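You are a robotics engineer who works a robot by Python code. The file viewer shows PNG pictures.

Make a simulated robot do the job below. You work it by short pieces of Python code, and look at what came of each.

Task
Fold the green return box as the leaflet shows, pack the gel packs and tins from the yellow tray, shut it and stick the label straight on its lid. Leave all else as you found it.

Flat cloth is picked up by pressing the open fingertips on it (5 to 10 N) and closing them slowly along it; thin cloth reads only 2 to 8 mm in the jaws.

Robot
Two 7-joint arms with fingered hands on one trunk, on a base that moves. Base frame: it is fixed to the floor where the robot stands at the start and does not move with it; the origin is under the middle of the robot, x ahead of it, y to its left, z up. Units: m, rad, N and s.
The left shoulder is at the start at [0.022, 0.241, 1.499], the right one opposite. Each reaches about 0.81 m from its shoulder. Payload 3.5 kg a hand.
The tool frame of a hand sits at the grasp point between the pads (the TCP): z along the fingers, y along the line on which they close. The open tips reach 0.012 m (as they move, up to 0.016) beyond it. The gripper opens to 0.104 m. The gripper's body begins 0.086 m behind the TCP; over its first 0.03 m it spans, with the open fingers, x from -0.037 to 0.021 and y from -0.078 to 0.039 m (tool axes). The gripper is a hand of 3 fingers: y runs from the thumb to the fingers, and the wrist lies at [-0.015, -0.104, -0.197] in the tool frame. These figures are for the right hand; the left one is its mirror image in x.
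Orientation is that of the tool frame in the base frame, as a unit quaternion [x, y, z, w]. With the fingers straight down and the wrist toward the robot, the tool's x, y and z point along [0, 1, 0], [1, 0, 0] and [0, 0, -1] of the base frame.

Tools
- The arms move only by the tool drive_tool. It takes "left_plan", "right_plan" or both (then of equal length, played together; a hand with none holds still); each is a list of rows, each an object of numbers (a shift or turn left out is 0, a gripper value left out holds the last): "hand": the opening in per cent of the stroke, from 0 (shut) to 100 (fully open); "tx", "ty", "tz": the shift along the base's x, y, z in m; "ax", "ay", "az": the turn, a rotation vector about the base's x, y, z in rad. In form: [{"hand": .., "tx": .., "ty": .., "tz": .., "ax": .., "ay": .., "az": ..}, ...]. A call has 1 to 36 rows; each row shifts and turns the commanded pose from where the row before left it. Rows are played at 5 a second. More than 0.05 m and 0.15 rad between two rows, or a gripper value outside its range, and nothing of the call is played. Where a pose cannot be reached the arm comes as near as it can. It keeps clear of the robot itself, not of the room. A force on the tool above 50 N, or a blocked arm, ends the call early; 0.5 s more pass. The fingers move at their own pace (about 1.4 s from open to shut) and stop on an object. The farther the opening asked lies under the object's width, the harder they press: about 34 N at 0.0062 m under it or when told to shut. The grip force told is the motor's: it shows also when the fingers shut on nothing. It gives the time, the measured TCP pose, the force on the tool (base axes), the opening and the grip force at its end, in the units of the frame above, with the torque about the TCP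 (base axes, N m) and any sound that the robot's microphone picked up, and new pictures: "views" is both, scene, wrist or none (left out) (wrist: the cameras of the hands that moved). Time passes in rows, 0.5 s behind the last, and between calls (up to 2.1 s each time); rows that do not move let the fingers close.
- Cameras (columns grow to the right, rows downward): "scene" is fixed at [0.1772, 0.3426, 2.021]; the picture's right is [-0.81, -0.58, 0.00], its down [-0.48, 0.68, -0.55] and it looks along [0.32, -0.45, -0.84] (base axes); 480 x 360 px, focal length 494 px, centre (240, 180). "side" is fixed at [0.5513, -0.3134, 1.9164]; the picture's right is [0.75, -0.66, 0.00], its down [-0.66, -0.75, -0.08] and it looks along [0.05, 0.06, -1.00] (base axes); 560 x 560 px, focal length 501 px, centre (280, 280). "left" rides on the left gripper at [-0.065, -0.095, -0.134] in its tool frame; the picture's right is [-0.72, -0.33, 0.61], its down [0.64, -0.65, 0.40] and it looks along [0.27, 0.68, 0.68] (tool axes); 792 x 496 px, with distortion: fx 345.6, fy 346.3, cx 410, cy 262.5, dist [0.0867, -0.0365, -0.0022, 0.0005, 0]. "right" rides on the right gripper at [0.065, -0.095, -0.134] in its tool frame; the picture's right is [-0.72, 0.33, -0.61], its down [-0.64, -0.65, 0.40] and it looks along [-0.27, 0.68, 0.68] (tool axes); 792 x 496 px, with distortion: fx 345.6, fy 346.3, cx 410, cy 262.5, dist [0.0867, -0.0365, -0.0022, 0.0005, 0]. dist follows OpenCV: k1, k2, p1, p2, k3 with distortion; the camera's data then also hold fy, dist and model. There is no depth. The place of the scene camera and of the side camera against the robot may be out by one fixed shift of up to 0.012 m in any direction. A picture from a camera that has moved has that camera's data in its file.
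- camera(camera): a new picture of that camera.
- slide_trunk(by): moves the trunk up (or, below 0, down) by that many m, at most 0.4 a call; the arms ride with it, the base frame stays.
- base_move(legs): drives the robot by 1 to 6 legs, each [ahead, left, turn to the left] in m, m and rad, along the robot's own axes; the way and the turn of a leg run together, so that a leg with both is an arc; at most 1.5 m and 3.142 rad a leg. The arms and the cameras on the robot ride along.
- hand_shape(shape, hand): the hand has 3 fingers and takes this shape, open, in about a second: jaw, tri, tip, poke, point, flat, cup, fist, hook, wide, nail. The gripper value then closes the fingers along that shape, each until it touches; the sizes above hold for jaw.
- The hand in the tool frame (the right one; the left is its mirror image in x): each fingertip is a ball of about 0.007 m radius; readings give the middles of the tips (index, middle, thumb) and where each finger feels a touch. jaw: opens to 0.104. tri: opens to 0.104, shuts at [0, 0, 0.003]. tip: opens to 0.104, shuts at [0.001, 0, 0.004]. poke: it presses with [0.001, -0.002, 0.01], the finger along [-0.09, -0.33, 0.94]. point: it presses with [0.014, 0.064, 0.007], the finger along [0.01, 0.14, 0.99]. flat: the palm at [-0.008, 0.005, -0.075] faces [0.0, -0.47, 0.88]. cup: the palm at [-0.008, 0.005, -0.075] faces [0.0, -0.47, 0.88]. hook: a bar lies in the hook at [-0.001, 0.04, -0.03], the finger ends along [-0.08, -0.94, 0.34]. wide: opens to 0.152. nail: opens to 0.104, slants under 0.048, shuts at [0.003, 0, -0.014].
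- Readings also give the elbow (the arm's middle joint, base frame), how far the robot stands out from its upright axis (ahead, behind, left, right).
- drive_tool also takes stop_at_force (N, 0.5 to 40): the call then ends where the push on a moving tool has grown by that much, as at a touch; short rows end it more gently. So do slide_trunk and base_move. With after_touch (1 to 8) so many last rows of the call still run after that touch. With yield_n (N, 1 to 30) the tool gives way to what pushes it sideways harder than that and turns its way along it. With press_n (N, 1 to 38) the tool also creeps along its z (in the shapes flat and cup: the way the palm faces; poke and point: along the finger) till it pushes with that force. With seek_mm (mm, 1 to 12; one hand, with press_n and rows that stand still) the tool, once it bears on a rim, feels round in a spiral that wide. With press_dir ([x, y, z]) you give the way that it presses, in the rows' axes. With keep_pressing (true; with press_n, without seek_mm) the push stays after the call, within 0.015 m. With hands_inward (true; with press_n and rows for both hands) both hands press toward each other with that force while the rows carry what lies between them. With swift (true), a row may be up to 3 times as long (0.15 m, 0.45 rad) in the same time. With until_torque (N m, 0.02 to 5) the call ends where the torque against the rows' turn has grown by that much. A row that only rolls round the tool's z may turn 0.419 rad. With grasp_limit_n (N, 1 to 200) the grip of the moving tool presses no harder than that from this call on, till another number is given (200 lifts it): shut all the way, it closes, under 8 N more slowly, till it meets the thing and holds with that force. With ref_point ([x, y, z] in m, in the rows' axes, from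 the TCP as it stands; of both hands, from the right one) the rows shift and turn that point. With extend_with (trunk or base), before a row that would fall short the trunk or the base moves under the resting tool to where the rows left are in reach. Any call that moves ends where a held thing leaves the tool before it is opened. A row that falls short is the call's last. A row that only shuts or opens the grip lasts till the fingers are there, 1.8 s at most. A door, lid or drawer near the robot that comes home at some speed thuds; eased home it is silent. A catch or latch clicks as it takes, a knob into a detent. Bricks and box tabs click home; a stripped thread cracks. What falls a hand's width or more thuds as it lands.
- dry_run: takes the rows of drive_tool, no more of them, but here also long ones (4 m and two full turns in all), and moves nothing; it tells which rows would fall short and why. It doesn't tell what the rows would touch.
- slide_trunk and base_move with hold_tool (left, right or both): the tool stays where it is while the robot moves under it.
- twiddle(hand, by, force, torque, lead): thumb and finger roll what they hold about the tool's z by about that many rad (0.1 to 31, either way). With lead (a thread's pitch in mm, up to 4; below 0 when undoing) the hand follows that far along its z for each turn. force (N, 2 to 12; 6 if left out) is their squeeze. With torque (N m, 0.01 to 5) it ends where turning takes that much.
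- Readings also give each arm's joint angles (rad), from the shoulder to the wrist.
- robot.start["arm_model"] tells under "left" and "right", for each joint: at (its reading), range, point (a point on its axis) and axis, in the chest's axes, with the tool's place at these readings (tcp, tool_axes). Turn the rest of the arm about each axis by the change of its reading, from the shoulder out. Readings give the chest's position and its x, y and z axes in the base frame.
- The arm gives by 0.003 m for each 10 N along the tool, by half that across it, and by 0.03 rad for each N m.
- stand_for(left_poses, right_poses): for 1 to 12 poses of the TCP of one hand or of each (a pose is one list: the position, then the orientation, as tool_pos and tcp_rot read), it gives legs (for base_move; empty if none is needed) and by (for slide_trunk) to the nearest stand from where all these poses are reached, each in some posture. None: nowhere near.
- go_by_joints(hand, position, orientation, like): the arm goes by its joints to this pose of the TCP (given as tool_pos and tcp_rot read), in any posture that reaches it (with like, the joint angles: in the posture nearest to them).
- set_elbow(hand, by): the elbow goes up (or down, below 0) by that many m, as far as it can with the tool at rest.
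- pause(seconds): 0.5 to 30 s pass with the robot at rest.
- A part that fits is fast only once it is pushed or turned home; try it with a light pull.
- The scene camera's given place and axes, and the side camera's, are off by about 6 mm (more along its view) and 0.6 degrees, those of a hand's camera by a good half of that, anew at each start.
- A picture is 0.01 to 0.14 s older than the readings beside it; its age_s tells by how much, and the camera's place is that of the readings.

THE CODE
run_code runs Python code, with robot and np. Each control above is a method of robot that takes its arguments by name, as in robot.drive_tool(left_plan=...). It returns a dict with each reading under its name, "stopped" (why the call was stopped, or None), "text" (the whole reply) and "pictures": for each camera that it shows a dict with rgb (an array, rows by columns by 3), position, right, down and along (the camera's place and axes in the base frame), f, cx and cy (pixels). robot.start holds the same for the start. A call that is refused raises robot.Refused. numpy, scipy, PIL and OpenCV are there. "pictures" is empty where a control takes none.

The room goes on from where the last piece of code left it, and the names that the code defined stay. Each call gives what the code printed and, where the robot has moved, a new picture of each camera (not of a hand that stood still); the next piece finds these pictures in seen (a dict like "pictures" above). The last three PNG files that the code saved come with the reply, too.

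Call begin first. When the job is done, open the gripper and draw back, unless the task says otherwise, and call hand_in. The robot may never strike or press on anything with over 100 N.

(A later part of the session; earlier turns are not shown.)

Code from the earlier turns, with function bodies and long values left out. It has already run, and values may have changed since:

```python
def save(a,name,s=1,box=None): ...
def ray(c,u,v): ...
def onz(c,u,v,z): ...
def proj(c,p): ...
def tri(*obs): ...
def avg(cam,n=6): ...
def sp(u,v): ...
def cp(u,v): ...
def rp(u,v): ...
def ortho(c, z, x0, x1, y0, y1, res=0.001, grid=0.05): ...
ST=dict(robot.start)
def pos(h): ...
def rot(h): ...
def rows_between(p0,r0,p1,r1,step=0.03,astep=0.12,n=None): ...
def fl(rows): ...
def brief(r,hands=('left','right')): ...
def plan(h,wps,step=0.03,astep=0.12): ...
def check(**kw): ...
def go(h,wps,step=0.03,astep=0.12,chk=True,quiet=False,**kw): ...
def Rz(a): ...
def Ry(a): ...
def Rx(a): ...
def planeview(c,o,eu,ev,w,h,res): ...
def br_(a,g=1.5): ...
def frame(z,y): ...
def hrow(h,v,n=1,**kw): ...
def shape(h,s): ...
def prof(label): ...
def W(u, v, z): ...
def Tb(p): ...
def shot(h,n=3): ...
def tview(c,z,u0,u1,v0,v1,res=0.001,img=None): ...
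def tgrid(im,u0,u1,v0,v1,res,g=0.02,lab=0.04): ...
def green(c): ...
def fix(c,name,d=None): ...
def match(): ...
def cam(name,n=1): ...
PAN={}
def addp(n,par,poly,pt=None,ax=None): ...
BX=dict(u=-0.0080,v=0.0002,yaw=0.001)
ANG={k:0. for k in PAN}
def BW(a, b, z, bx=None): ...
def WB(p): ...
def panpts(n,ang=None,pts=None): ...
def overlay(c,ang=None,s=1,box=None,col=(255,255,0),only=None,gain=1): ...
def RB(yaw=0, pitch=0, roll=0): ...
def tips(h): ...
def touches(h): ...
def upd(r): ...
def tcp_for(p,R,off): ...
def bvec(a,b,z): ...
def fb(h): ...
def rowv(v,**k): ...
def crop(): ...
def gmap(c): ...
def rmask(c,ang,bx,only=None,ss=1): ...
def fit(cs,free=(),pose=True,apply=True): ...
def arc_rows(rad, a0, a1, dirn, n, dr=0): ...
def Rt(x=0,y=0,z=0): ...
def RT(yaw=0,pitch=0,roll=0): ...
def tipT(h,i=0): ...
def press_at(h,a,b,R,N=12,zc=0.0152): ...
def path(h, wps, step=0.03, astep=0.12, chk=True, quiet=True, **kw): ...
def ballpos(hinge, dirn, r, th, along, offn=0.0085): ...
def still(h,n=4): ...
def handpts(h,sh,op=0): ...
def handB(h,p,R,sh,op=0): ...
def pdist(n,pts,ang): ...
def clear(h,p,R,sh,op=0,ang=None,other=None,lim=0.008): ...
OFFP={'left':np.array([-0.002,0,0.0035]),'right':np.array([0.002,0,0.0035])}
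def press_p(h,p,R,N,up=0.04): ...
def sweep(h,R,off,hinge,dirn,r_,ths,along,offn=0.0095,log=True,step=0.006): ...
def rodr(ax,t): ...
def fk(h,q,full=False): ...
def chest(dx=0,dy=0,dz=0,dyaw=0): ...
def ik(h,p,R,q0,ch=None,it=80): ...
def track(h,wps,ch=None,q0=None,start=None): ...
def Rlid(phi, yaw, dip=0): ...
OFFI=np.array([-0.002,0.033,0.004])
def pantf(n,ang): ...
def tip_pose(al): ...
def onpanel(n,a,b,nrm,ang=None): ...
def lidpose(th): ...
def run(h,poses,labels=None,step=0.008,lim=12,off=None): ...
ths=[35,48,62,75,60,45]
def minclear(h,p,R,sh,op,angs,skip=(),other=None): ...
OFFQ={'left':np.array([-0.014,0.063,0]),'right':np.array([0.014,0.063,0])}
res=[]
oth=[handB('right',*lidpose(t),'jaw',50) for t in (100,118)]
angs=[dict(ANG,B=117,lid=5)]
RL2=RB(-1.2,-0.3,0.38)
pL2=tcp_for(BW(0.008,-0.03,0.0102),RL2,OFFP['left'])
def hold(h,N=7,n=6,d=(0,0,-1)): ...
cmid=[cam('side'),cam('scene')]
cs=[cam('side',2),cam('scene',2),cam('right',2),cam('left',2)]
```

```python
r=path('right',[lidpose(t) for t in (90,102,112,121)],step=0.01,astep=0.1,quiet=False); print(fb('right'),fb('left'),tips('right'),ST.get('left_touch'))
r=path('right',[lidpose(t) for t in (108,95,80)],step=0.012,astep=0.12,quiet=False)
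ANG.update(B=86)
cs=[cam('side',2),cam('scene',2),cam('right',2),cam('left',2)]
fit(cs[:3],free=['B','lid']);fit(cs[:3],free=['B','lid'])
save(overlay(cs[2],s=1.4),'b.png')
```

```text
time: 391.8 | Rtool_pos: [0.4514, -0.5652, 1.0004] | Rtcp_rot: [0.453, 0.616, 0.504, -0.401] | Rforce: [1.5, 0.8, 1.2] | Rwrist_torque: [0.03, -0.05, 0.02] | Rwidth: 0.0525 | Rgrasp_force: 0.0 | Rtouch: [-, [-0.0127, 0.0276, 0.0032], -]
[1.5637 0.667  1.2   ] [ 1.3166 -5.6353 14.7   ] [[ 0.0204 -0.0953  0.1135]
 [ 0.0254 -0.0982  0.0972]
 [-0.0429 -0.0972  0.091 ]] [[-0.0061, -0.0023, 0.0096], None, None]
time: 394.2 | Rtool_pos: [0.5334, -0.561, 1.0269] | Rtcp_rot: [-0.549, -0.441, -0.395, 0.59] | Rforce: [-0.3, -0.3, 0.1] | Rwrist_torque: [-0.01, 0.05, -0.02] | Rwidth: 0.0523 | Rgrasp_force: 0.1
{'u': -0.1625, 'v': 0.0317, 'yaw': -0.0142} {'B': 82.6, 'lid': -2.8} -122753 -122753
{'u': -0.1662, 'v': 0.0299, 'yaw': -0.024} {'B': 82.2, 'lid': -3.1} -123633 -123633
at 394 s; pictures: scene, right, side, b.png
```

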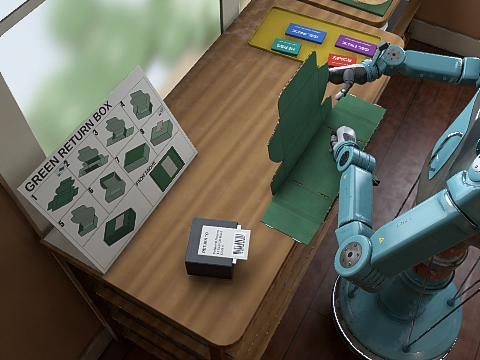

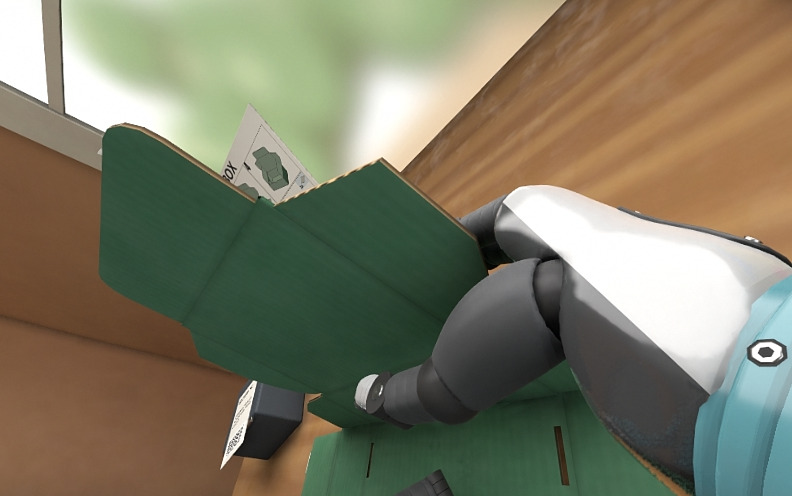

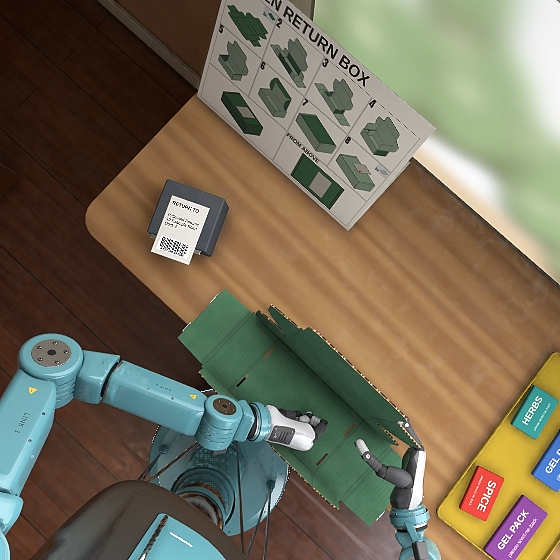

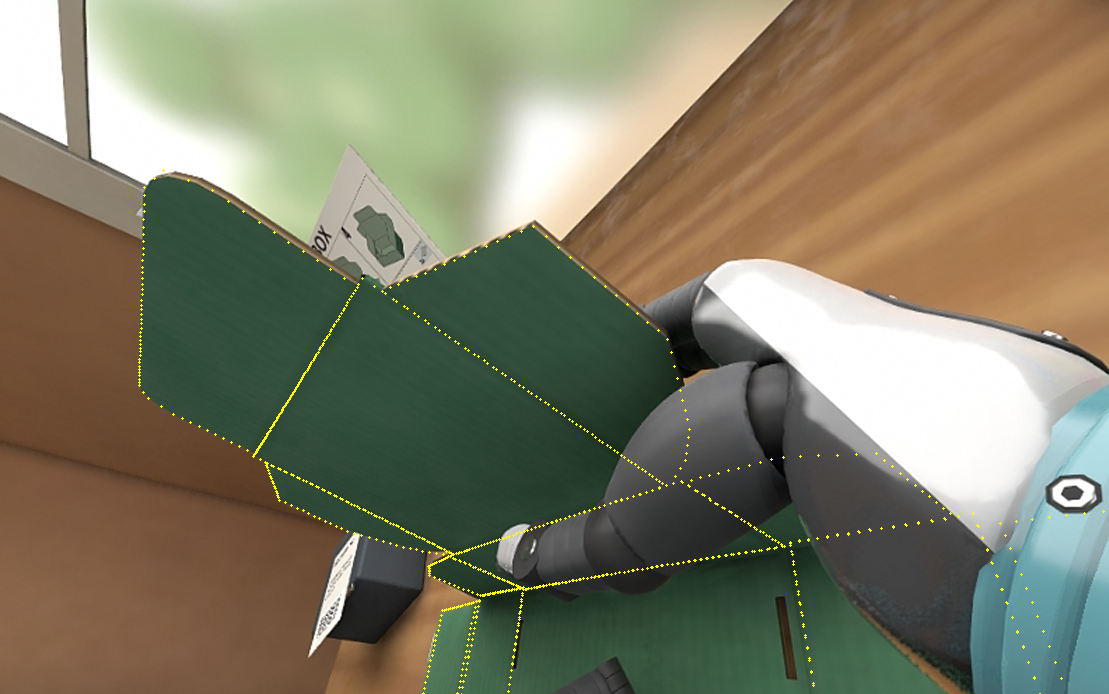

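```python
for b_,l_ in ((115,4),(118,5),(121,6),(124,6)):
    print(b_,clear('left',pos('left'),rot('left'),'poke',0,dict(ANG,B=b_,lid=l_),lim=0.02))
print(ST['left_joint angles'],Tb(ST['left_elbow']),tips('left')[0])
save(overlay(cs[0],s=3,box=(150,260,470,560)),'a.png');save(overlay(cs[1],s=4,box=(240,30,420,260)),'c.png')
```

```text
115 ['idx2-base 0.1', 'thb0-F 17.2', 'mid0-lid 14.5', 'idx2-table 3.1']
118 ['idx2-base 0.1', 'thb0-F 17.2', 'mid0-B 17.9', 'mid0-lid 6.5', 'wrist-tuck 7.3', 'wrist-wL 11.7', 'idx2-table 3.1']
121 ['idx2-base 0.1', 'thb0-F 17.2', 'mid0-B 14.5', 'wrist-lid -4.5', 'wrist-tuck -7.6', 'wrist-wL -0.4', 'idx2-table 3.1']
124 ['idx2-base 0.1', 'thb0-F 17.2', 'mid0-B 11.2', 'wrist-lid -15.5', 'wrist-tuck -19.8', 'wrist-wL -9.4', 'idx2-table 3.1']
[0.574, 0.565, -1.297, 1.873, 0.232, -0.56, 0.054] [-0.3703  0.3867  1.1076] [ 0.0038 -0.0266  0.0103]
at 394 s; pictures: a.png, c.png
```

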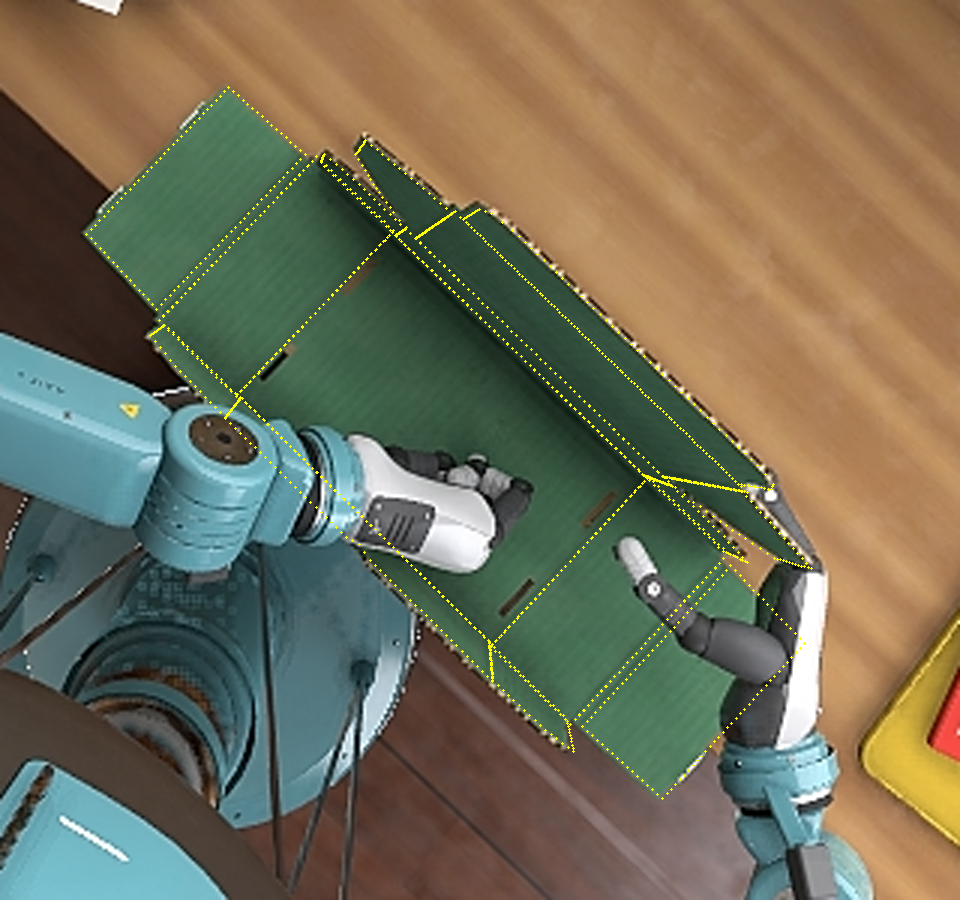

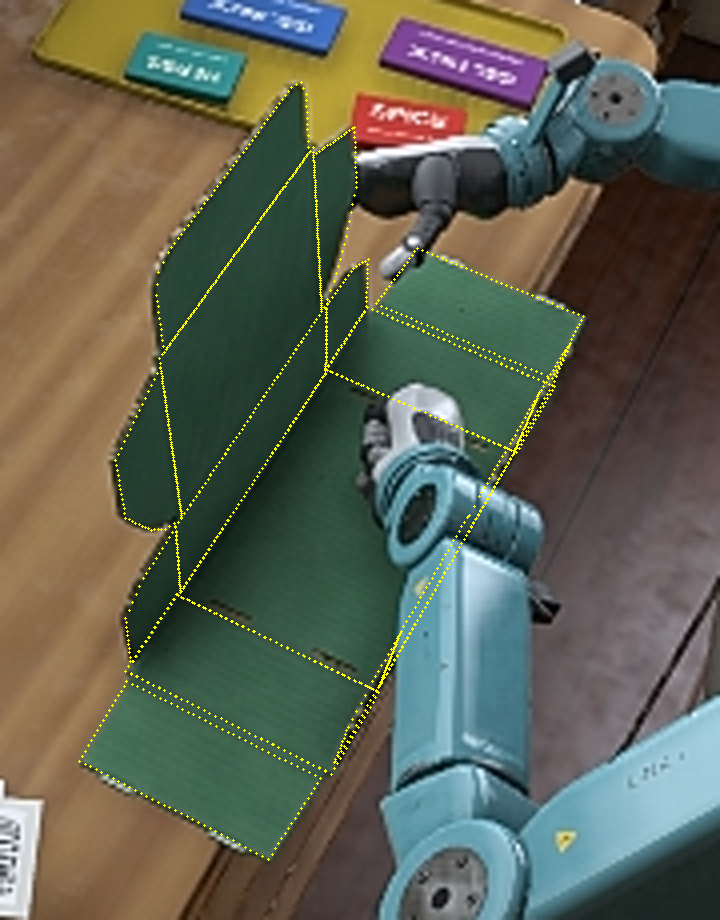

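```python
p,R_=lidpose(76)
path('right',[(p,R_),(p+bvec(0,-0.10,0.0),R_),(p+bvec(-0.03,-0.14,0.06),R_)],step=0.02)
path('left',[(pos('left')+bvec(-0.0,0,0.04),None),(BW(-0.02,0.10,0.14),RB(-1.0,-0.1,0.1)),(BW(-0.04,0.25,0.14),RB(-0.6,0,0))],step=0.02)
for k in range(2):
    cs=[cam('side',3),cam('scene',3),cam('right',2),cam('left',2)]
    fit(cs[:2],free=['F','B','lid']);fit(cs[:2],free=['F','B','lid'])
    if k==0: upd(robot.pause(seconds=25)); c_old=cs
save(overlay(cs[0],s=3,box=(150,260,470,560)),'a.png');save(overlay(cs[3],s=1.4),'c.png');save(np.abs(cs[3]['rgb'].astype(float)-c_old[3]['rgb'])*4,'b.png')
```

```text
{'u': -0.1673, 'v': 0.0324, 'yaw': -0.0231} {'F': 87.4, 'B': 80.7, 'lid': -2.8} -36174 -36174
{'u': -0.1669, 'v': 0.0317, 'yaw': -0.0199} {'F': 86.8, 'B': 80.2, 'lid': -2.1} -36199 -36199
{'u': -0.1668, 'v': 0.032, 'yaw': -0.0235} {'F': 86.7, 'B': 79.7, 'lid': -1.5} -36230 -36230
{'u': -0.1674, 'v': 0.0323, 'yaw': -0.0207} {'F': 86.5, 'B': 79.2, 'lid': -0.7} -36254 -36254
at 426 s; pictures: scene, right, left, side, a.png, c.png, b.png
```

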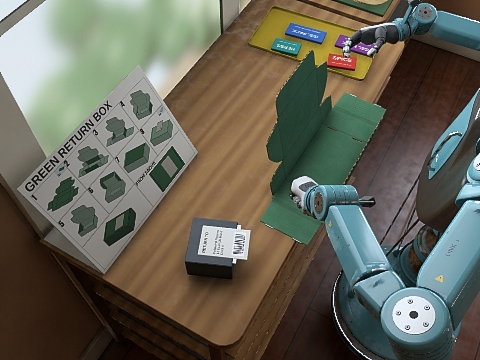

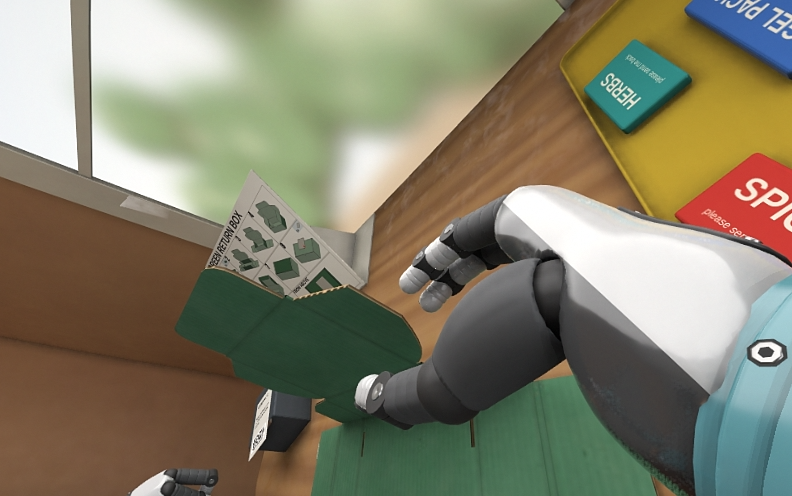

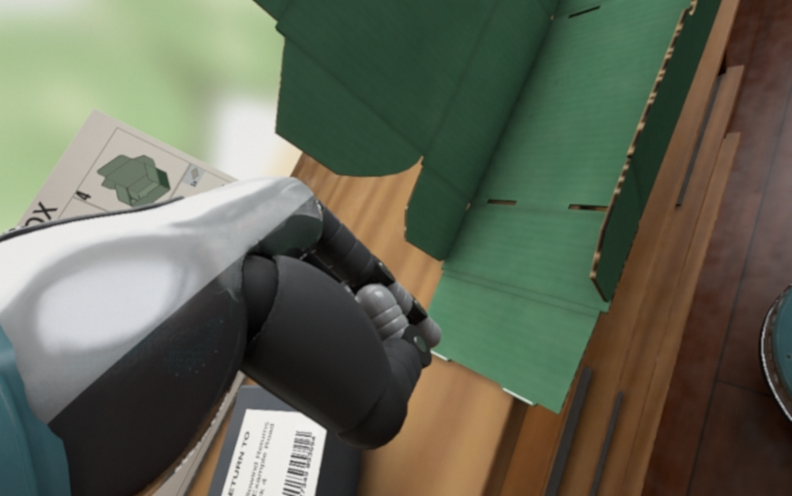

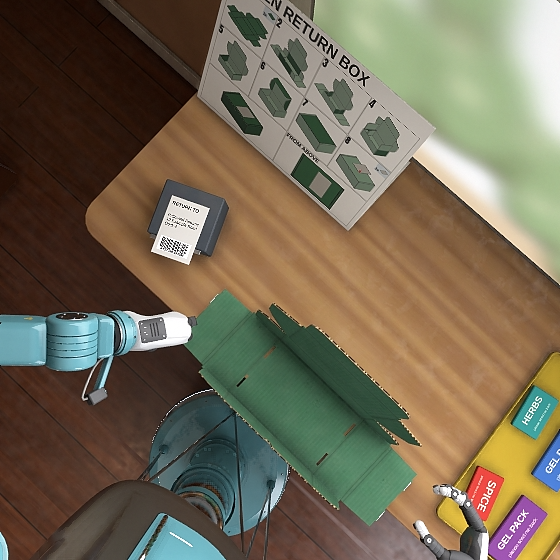

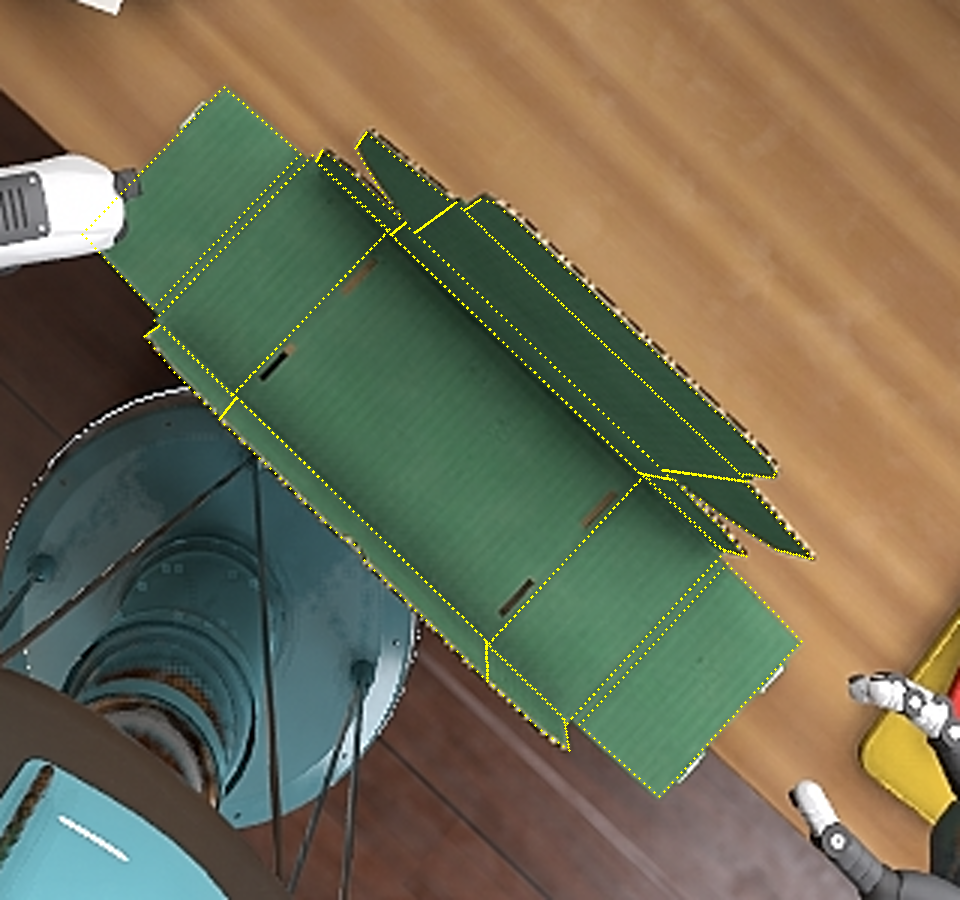

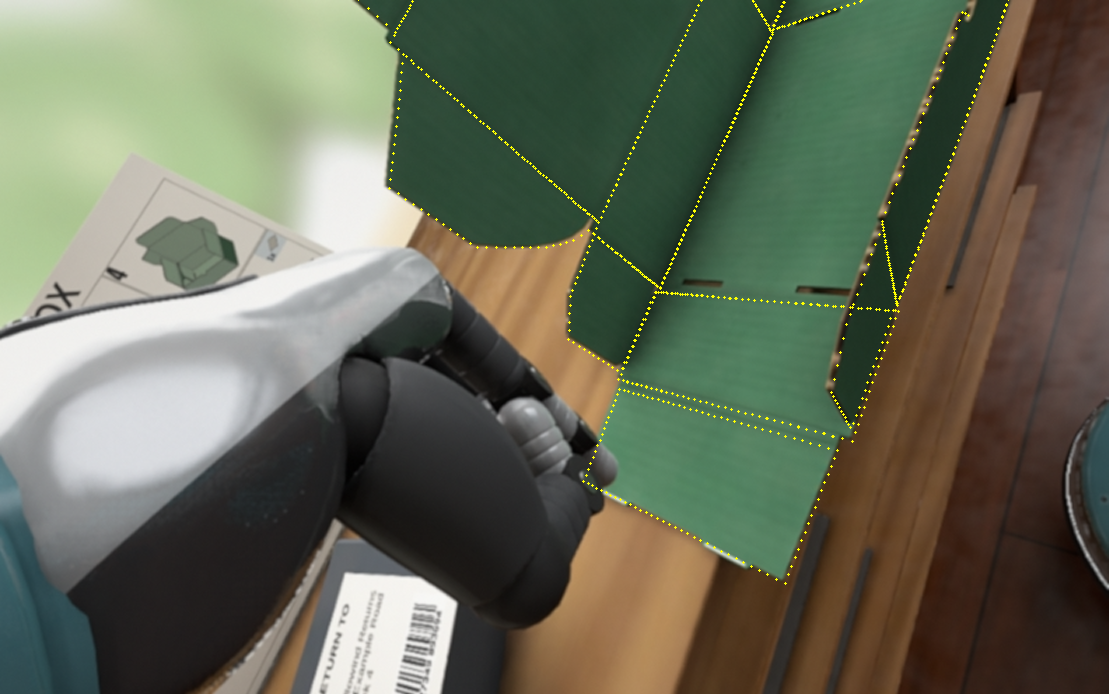

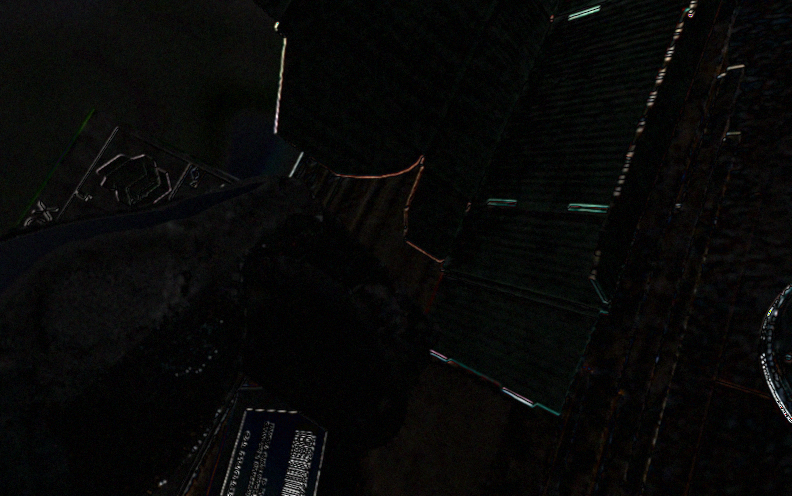

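```python
def shift_box(tg,b=0.04,h='left',roll=-0.4):
    shape(h,'jaw');hrow(h,30)
    RP=RB(0,0.05,roll); top=panpts('F',pts=[(-0.074-0.053,b)])[0]
    path(h,[(BW(top[0]+0.01,b,0.12),RP),(BW(top[0],b,0.10),RP),(BW(top[0],b,0.054),RP)],step=0.025)
    hrow(h,0,grasp_limit_n=15)
    p0=WB(pos(h)); dy=tg['yaw']-BX['yaw']
    path(h,[(BW(*(p0+[0,0,0.0]),tg),Rz(dy)*RP)],step=0.01)
    hrow(h,30,grasp_limit_n=200)
    BX.update(tg)
    path(h,[(pos(h)+bvec(0.0,0,0.045),None)],step=0.02)
shift_box(dict(u=-0.105,v=0.03,yaw=0.0))
path('left',[(BW(-0.05,0.2,0.14),RB(-0.6,0,0))]); shape('left','poke')
cs=[cam('side',3),cam('scene',3)]
fit(cs[:2],free=['F','B','lid']);fit(cs[:2],free=['F','B','lid'])
_hp=handpts
def handpts(h,sh,op=0):
    P_,R_,N_=_hp(h,sh,op); s=-1 if h=='left' else 1
    ex=np.array([[-.015*s,-.104,-.197],[-.015*s,-.085,-.215]]); return np.vstack([P_,ex]),np.r_[R_,.058,.055],np.r_[N_,['wrist','wrist']]
res=[];oth=[handB('right',*lidpose(t),'jaw',50) for t in (100,125)]
angs=[dict(ANG,B=123,lid=6)]
for sh,of in (('poke',OFFP),('point',OFFQ)):
 for a in (-0.03,-0.015,0.0):
  for yaw in (-1.4,-1.2,-0.9,-0.6):
    for pit in (-0.55,-0.4,-0.25):
      for rl in (0,0.2,0.35):
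        R_=RB(yaw,pit,rl); p=tcp_for(BW(a,0.0,0.0102),R_,of['left'])
        P_,Q_,N_=handB('left',p,R_,sh)
        if (P_[:,2]-Q_)[N_!='idx2'].min()<0.008: continue
        res.append((round(float(minclear('left',p,R_,sh,0,angs,('base',),oth)),4),sh,a,yaw,pit,rl,Tb(p+R_.apply([0.015,-0.104,-0.197])).round(2).tolist()))
for x in sorted(res)[::-1][:10]: print(x)
```

```text
{'u': -0.1095, 'v': 0.0325, 'yaw': 0.0193} {'F': 90.9, 'B': 78.7, 'lid': -1.6} -36258 -36258
{'u': -0.1095, 'v': 0.0325, 'yaw': 0.0193} {'F': 90.9, 'B': 78.7, 'lid': -1.6} -36258 -36258
(0.0014, 'point', 0.0, -1.2, -0.25, 0.35, [-0.21, 0.22, 1.06])
(-0.0033, 'point', -0.015, -1.2, -0.25, 0.2, [-0.21, 0.23, 1.06])
(-0.0042, 'poke', -0.015, -1.2, -0.55, 0.2, [-0.2, 0.21, 1.03])
(-0.0049, 'poke', 0.0, -0.9, -0.55, 0.2, [-0.24, 0.18, 1.03])
(-0.0056, 'point', 0.0, -0.9, -0.25, 0, [-0.22, 0.21, 1.06])
(-0.0058, 'poke', 0.0, -0.9, -0.4, 0.35, [-0.25, 0.15, 1.05])
(-0.0063, 'point', -0.03, -1.2, -0.25, 0, [-0.19, 0.24, 1.06])
(-0.0066, 'poke', 0.0, -1.2, -0.55, 0.35, [-0.21, 0.2, 1.03])
(-0.007, 'poke', 0.0, -1.2, -0.4, 0.35, [-0.21, 0.18, 1.05])
(-0.0073, 'poke', -0.015, -1.2, -0.4, 0.35, [-0.22, 0.18, 1.05])
at 441 s; pictures: scene, left, side
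```

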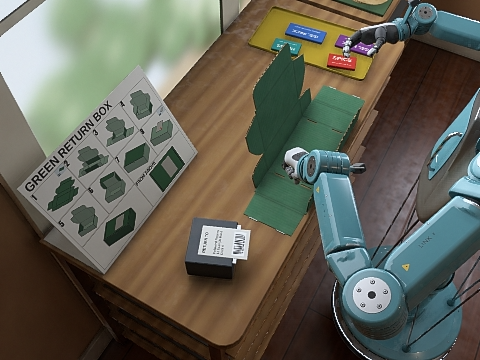

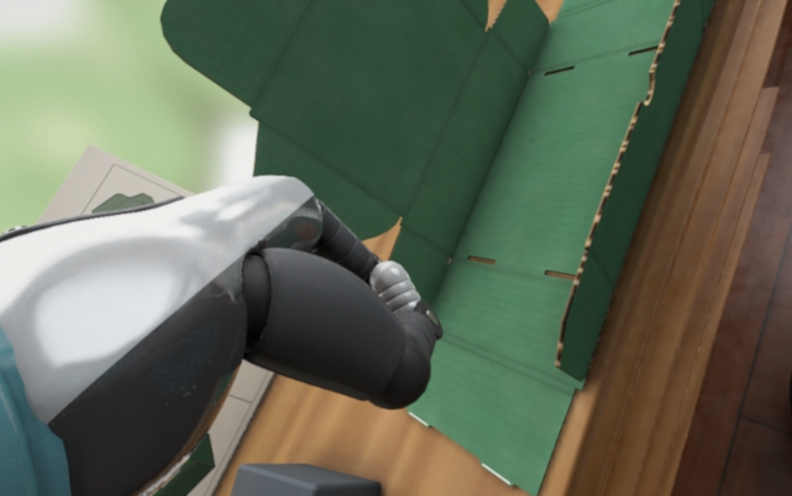

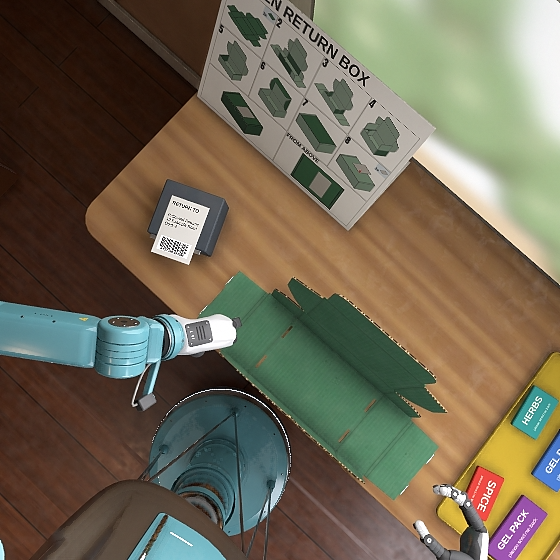

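```python
hrow('left',0)
res=[]
for sh,of in (('poke',OFFP),('point',OFFQ)):
 for a in (-0.03,-0.015):
  for b in (0.05,0.075):
   for yaw in (-1.6,-1.4,-1.2):
    for pit in (-0.6,-0.45,-0.3):
      for rl in (-0.15,0,0.15,0.3):
        R_=RB(yaw,pit,rl); p=tcp_for(BW(a,b,0.0102),R_,of['left'])
        P_,Q_,N_=handB('left',p,R_,sh)
        if (P_[:,2]-Q_)[N_!='idx2'].min()<0.007: continue
        res.append((round(float(minclear('left',p,R_,sh,0,angs,('base','SL'),oth)),4),sh,a,b,yaw,pit,rl,Tb(p+R_.apply([0.015,-0.104,-0.197])).round(2).tolist()))
for x in sorted(res)[::-1][:10]: print(x)
x=sorted(res)[-1]; R_=RB(*x[4:7]); print(clear('left',tcp_for(BW(x[2],x[3],0.0102),R_,(OFFP if x[1]=='poke' else OFFQ)['left']),R_,x[1],0,angs[0],lim=0.02))
```

```text
(0.0088, 'point', -0.015, 0.075, -1.4, -0.3, 0.3, [-0.18, 0.32, 1.05])
(0.0076, 'point', -0.015, 0.05, -1.4, -0.3, 0.3, [-0.18, 0.29, 1.05])
(0.0074, 'point', -0.03, 0.075, -1.4, -0.3, 0.15, [-0.17, 0.32, 1.05])
(0.0059, 'point', -0.03, 0.075, -1.6, -0.3, 0.3, [-0.15, 0.32, 1.05])
(0.0058, 'point', -0.015, 0.075, -1.2, -0.3, 0, [-0.18, 0.32, 1.05])
(0.0058, 'point', -0.015, 0.05, -1.2, -0.3, 0, [-0.18, 0.29, 1.05])
(0.0057, 'poke', -0.015, 0.075, -1.4, -0.45, 0.3, [-0.18, 0.28, 1.04])
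(0.0057, 'point', -0.03, 0.05, -1.4, -0.3, 0.15, [-0.17, 0.3, 1.05])
(0.0053, 'poke', -0.03, 0.075, -1.6, -0.6, 0.3, [-0.15, 0.31, 1.02])
(0.005, 'point', -0.03, 0.075, -1.4, -0.3, 0, [-0.15, 0.33, 1.05])
['idx2-base 0.2', 'thb0-eFL 14.2', 'thb1-SL 8.2', 'palm-wL 8.8', 'idx2-table 3.2']
at 442 s; pictures: scene, side
```

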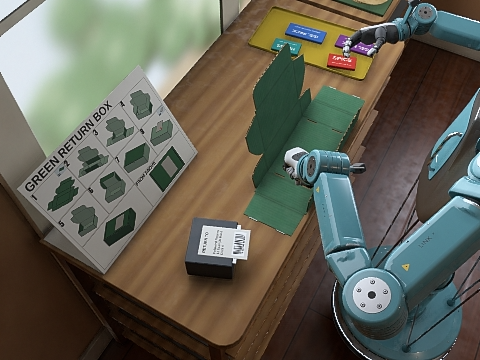

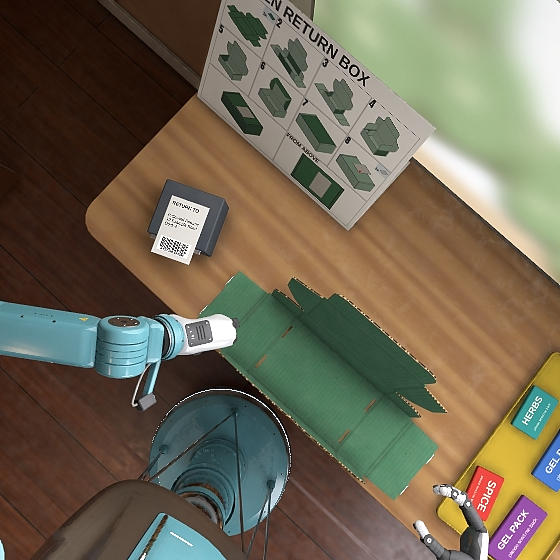

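```python
RL3=RB(-1.4,-0.45,0.3); pL3=tcp_for(BW(-0.018,0.072,0.0102),RL3,OFFP['left'])
path('left',[(pL3+[0,0,0.10],RB(-1.2,-0.2,0.1)),(pL3+[0,0,0.03],RL3),(pL3+[0,0,0.007],RL3)],step=0.025)
path('left',[(pL3-[0,0,0.008],RL3)],step=0.002,stop_at_force=2)
hold('left',20,d=(0.1,0,-1))
p,R_=lidpose(72)
for d in (0.1,0.05,0.02,0): print(clear('right',p+bvec(0,-d,0),R_,'jaw',50))
path('right',[(p+bvec(0,-0.11,0.02),R_),(p+bvec(0,-0.09,0.0),R_),(p,R_)],step=0.02)
cs=[cam('side',2),cam('scene',2),cam('right',2)]
fit(cs,free=['B','lid'])
r=path('right',[lidpose(t) for t in (80,90,102,112,118,124)],step=0.01,astep=0.1,quiet=False); print(fb('right'),fb('left'),tips('right'),ST.get('left_touch'))
cmid=[cam('side'),cam('scene')]
r=path('right',[lidpose(t) for t in (110,95,78)],step=0.012,astep=0.12,quiet=False)
ANG.update(B=87)
cs=[cam('side',2),cam('scene',2),cam('right',2),cam('left',2)]
fit(cs[:2],free=['B','lid']);fit(cs[:3],free=['B','lid'])
save(overlay(cs[2],s=1.4),'b.png');save(cmid[1]['rgb'],'a.png',3,(180,20,420,260))
```

```text
time: 446.1 | Ltool_pos: [0.4807, -0.3814, 0.9126] | Ltcp_rot: [0.958, 0.109, 0.176, 0.197] | Lforce: [0.4, 0.4, 1.4] | Lwrist_torque: [-0.01, -0.01, -0.03] | Lwidth: 0.0 | Lgrasp_force: 0.1 | Ltouch: [[-0.0045, 0.0024, 0.0101], -, -] | stopped in row 7 (left hand): the force on the tool changed by as much as was asked; the commanded pose now lies on the row's line, as far along as the tool got
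hold left [-3.9  3.5 16.4] [-0.017   0.0709  0.01  ] [-0.0013, 0.0016, 0.0035]
[]
[]
[]
[]
{'u': -0.1069, 'v': 0.0317, 'yaw': 0.0206} {'B': 79.0, 'lid': -1.7} -126315 -126315
time: 455.2 | Rtool_pos: [0.5069, -0.5579, 0.997] | Rtcp_rot: [0.439, 0.626, 0.495, -0.412] | Rforce: [2.1, 1.6, 0.4] | Rwrist_torque: [0.01, 0.01, 0.03] | Rwidth: 0.0526 | Rgrasp_force: 0.1 | Rtouch: [-, [-0.0129, 0.0278, 0.004], -]
[2.2839 1.3242 0.4   ] [-3.9779  2.8207 20.    ] [[ 0.0141 -0.0968  0.1101]
 [ 0.019  -0.0997  0.0939]
 [-0.0493 -0.0991  0.0875]] [[-0.0036, 0.0073, 0.0108], None, None]
time: 458.4 | Rtool_pos: [0.5973, -0.5461, 1.0259] | Rtcp_rot: [-0.547, -0.44, -0.377, 0.604] | Rforce: [0.3, 0.1, -0.6] | Rwrist_torque: [0.01, 0.04, 0.0] | Rwidth: 0.0526 | Rgrasp_force: 0.1
{'u': -0.1075, 'v': 0.0282, 'yaw': 0.0101} {'B': 86.4, 'lid': -1.3} -28564 -28564
{'u': -0.107, 'v': 0.0272, 'yaw': 0.0162} {'B': 86.2, 'lid': -1.3} -122956 -122956
at 458 s; pictures: scene, right, left, side, b.png, a.png
```

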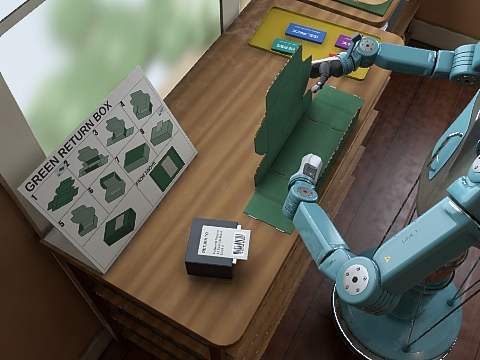

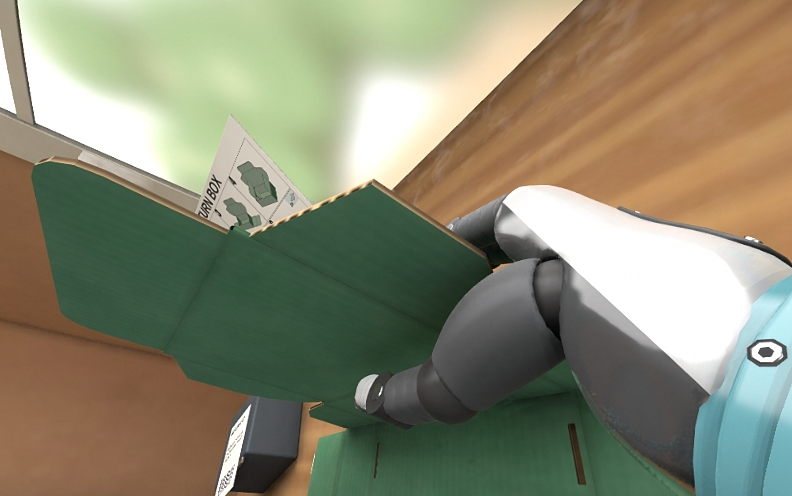

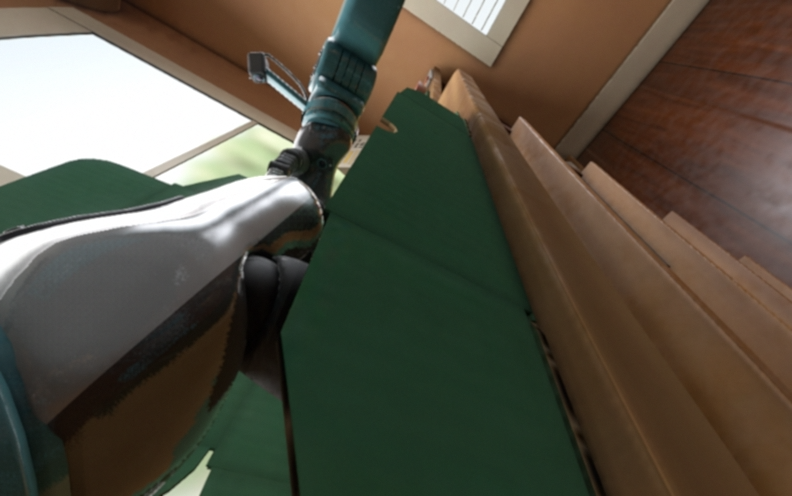

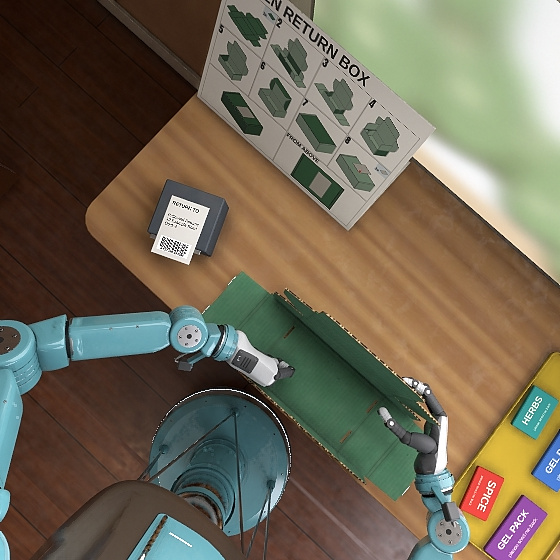

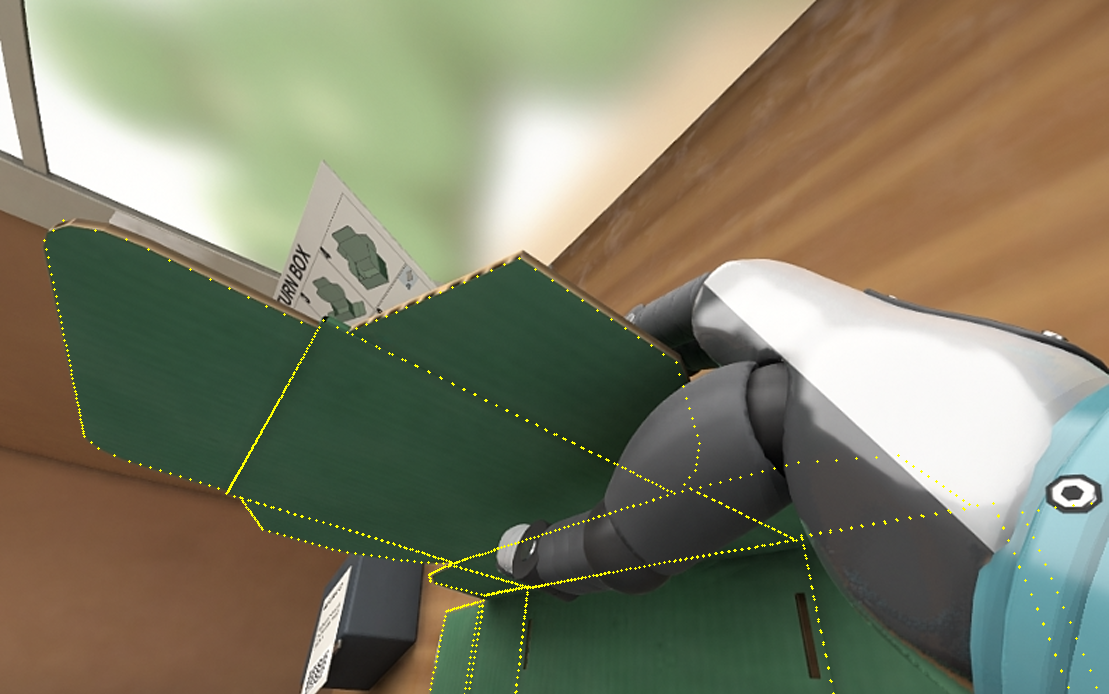

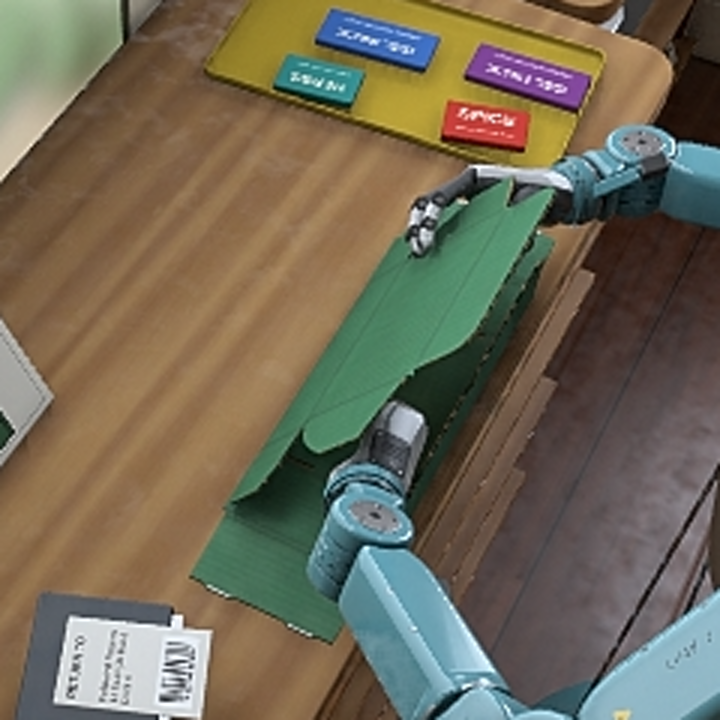

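```python
p,R_=lidpose(74)
path('right',[(p,R_),(p+bvec(0,-0.10,0.0),R_),(p+bvec(-0.03,-0.14,0.07),R_)],step=0.02)
path('right',[(BW(-0.02,-0.27,0.17),RB(1.2,-0.3))],step=0.02)
shape('right','poke');hrow('right',0)
RL=RB(-1.3,-0.25); pL=tcp_for(BW(-0.0,0.005,0.0102),RL,OFFP['left'])
path('left',[(pos('left')+[0,0,0.03],None),(pL+[0,0,0.03],RL),(pL+[0,0,0.007],RL)],step=0.025)
path('left',[(pL-[0,0,0.008],RL)],step=0.002,stop_at_force=2)
hold('left',16)
cs=[cam('side',2),cam('scene',2),cam('right',2)]
fit(cs[:2],free=['F','B','lid'])
def earpose(h,w,phi,r_=0.053,z=0.048,R_=None):
    s=1 if h=='left' else -1; n='e'+w+h[0].upper(); sg=1 if w=='B' else -1
    a=dict(ANG); a[n]=phi
    tp=onpanel(n,sg*(0.074+z),s*(0.1135+r_),-0.0087,a)
    return tcp_for(BW(*tp),R_,OFFP[h]),R_
oL=handB('left',pos('left'),rot('left'),'poke')
for w,Re in (('B',RB(1.35,-0.55)),('F',RB(1.35,-0.3))):
    for phi in (-8,10,30,60,90,110,125):
        a=dict(ANG); a['e'+w+'R']=max(phi,0)
        if w=='F': a['eBR']=90
        print(w,phi,clear('right',*earpose('right',w,phi,r_=np.interp(phi,[0,40],[0.06,0.053]),R_=Re),'poke',0,a,oL))
```

```text
time: 470.3 | Ltool_pos: [0.5107, -0.4526, 0.9144] | Ltcp_rot: [0.974, 0.195, 0.023, 0.115] | Lforce: [-0.2, 0.7, 1.7] | Lwrist_torque: [-0.03, -0.02, 0.0] | Lwidth: 0.0 | Lgrasp_force: 0.0 | Ltouch: [[-0.0053, 0.004, 0.0115], -, -] | stopped in row 1 (left hand): the force on the tool changed by as much as was asked; the commanded pose now lies on the row's line, as far along as the tool got
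hold left [-0.1 -1.1 13.2] [0.0013 0.0037 0.0087] [-0.0016, -0.0002, 0.0032]
{'u': -0.1074, 'v': 0.0289, 'yaw': 0.0157} {'F': 90.4, 'B': 86.4, 'lid': -1.4} -26254 -26254
B -8 ['idx1-eBR 5.5']
B 10 ['idx2-eBR -2.5']
B 30 ['idx2-eBR -2.1', 'mid0-wR 6.4']
B 60 ['idx2-eBR -1.0']
B 90 ['idx2-eBR 0.2']
B 110 ['idx2-eBR 0.2']
B 125 ['idx2-eBR 0.2']
F -8 []
F 10 ['idx2-eFR 0.1']
F 30 ['idx1-eFR -0.7']
F 60 ['idx1-eFR -2.5']
F 90 ['idx1-eFR -3.3']
F 110 ['idx1-eFR -3.3']
F 125 ['idx1-eFR -3.0']
at 472 s; pictures: scene, right, left, side
```

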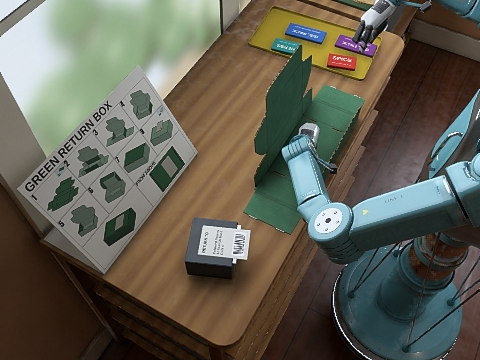

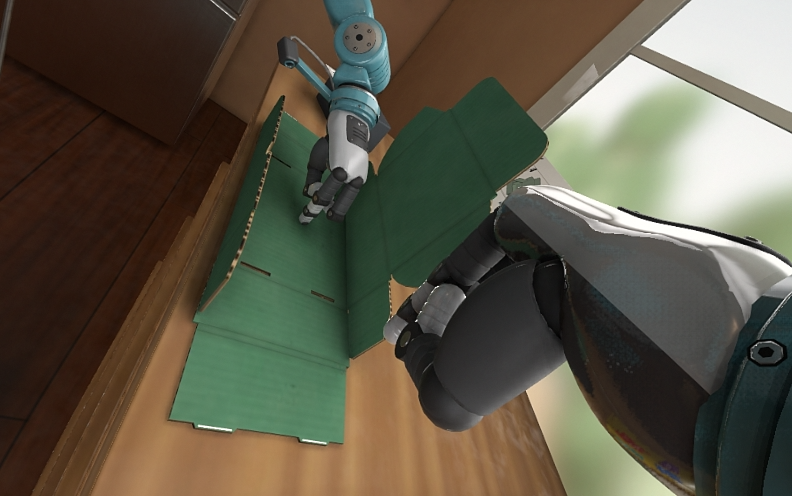

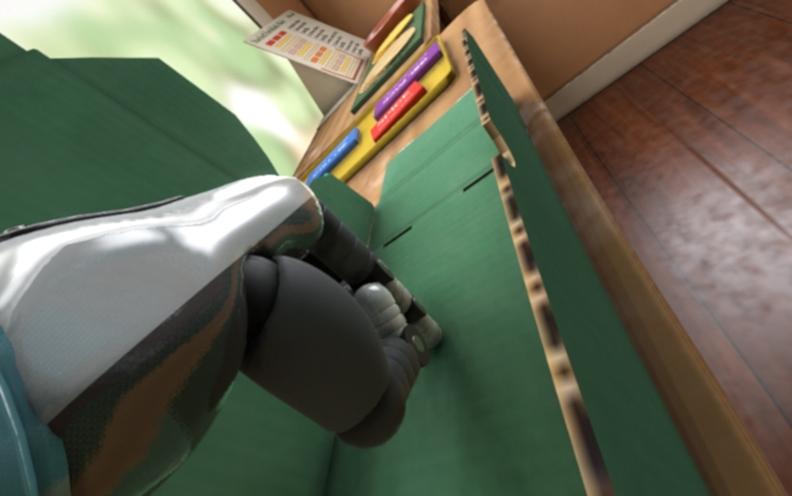

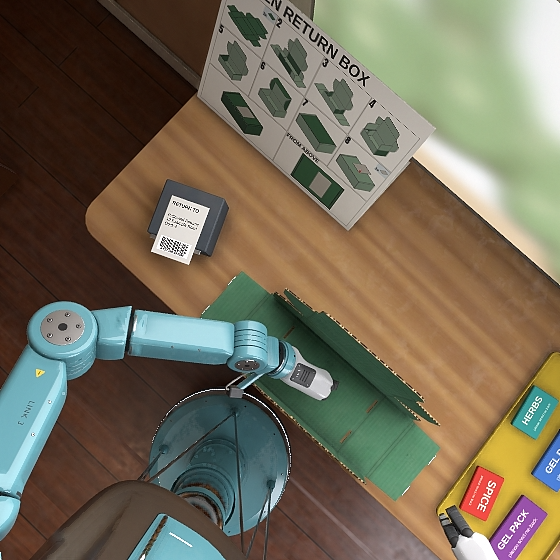

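```python
def earsweep(h,w,phis,Re,**k):
    return path(h,[earpose(h,w,f,r_=np.interp(f,[0,40],[0.06,0.053]),R_=Re) for f in phis],step=0.009,**k)
Re=RB(1.35,-0.52); p0,_=earpose('right','B',-10,0.06,R_=Re)
path('right',[(p0+bvec(-0.0,-0.05,0.05),Re),(p0+bvec(0,-0.035,0),Re),(p0,Re)],step=0.02)
r=earsweep('right','B',[0,15,30,45,60,75,90,100,111,122],Re,quiet=False); print(fb('right'),tips('right')[0])
earsweep('right','B',[105,90,72],Re)
ANG['eBR']=90
cs=[cam('side',2),cam('scene',2),cam('right',2),cam('left',2)]
save(overlay(cs[2],s=1.4,only=['base','eBR','B','eFR']),'b.png');save(overlay(cs[3],s=1.4,only=['base','eBR','B','eFR']),'c.png');save(overlay(cs[0],s=4,box=(280,330,470,520)),'a.png')
```

```text
time: 479.6 | Rtool_pos: [0.5506, -0.549, 0.9563] | Rtcp_rot: [0.051, 0.965, 0.258, 0.013] | Rforce: [0.3, -1.4, -0.2] | Rwrist_torque: [0.03, -0.01, -0.03] | Rwidth: 0.0 | Rgrasp_force: 0.1 | Rtouch: [[-0.0033, 0.0059, 0.0116], -, -]
[ 0.1293 -1.4259 -0.2   ] [ 0.0284 -0.0907  0.0542]
at 481 s; pictures: scene, right, side, b.png, c.png, a.png
```

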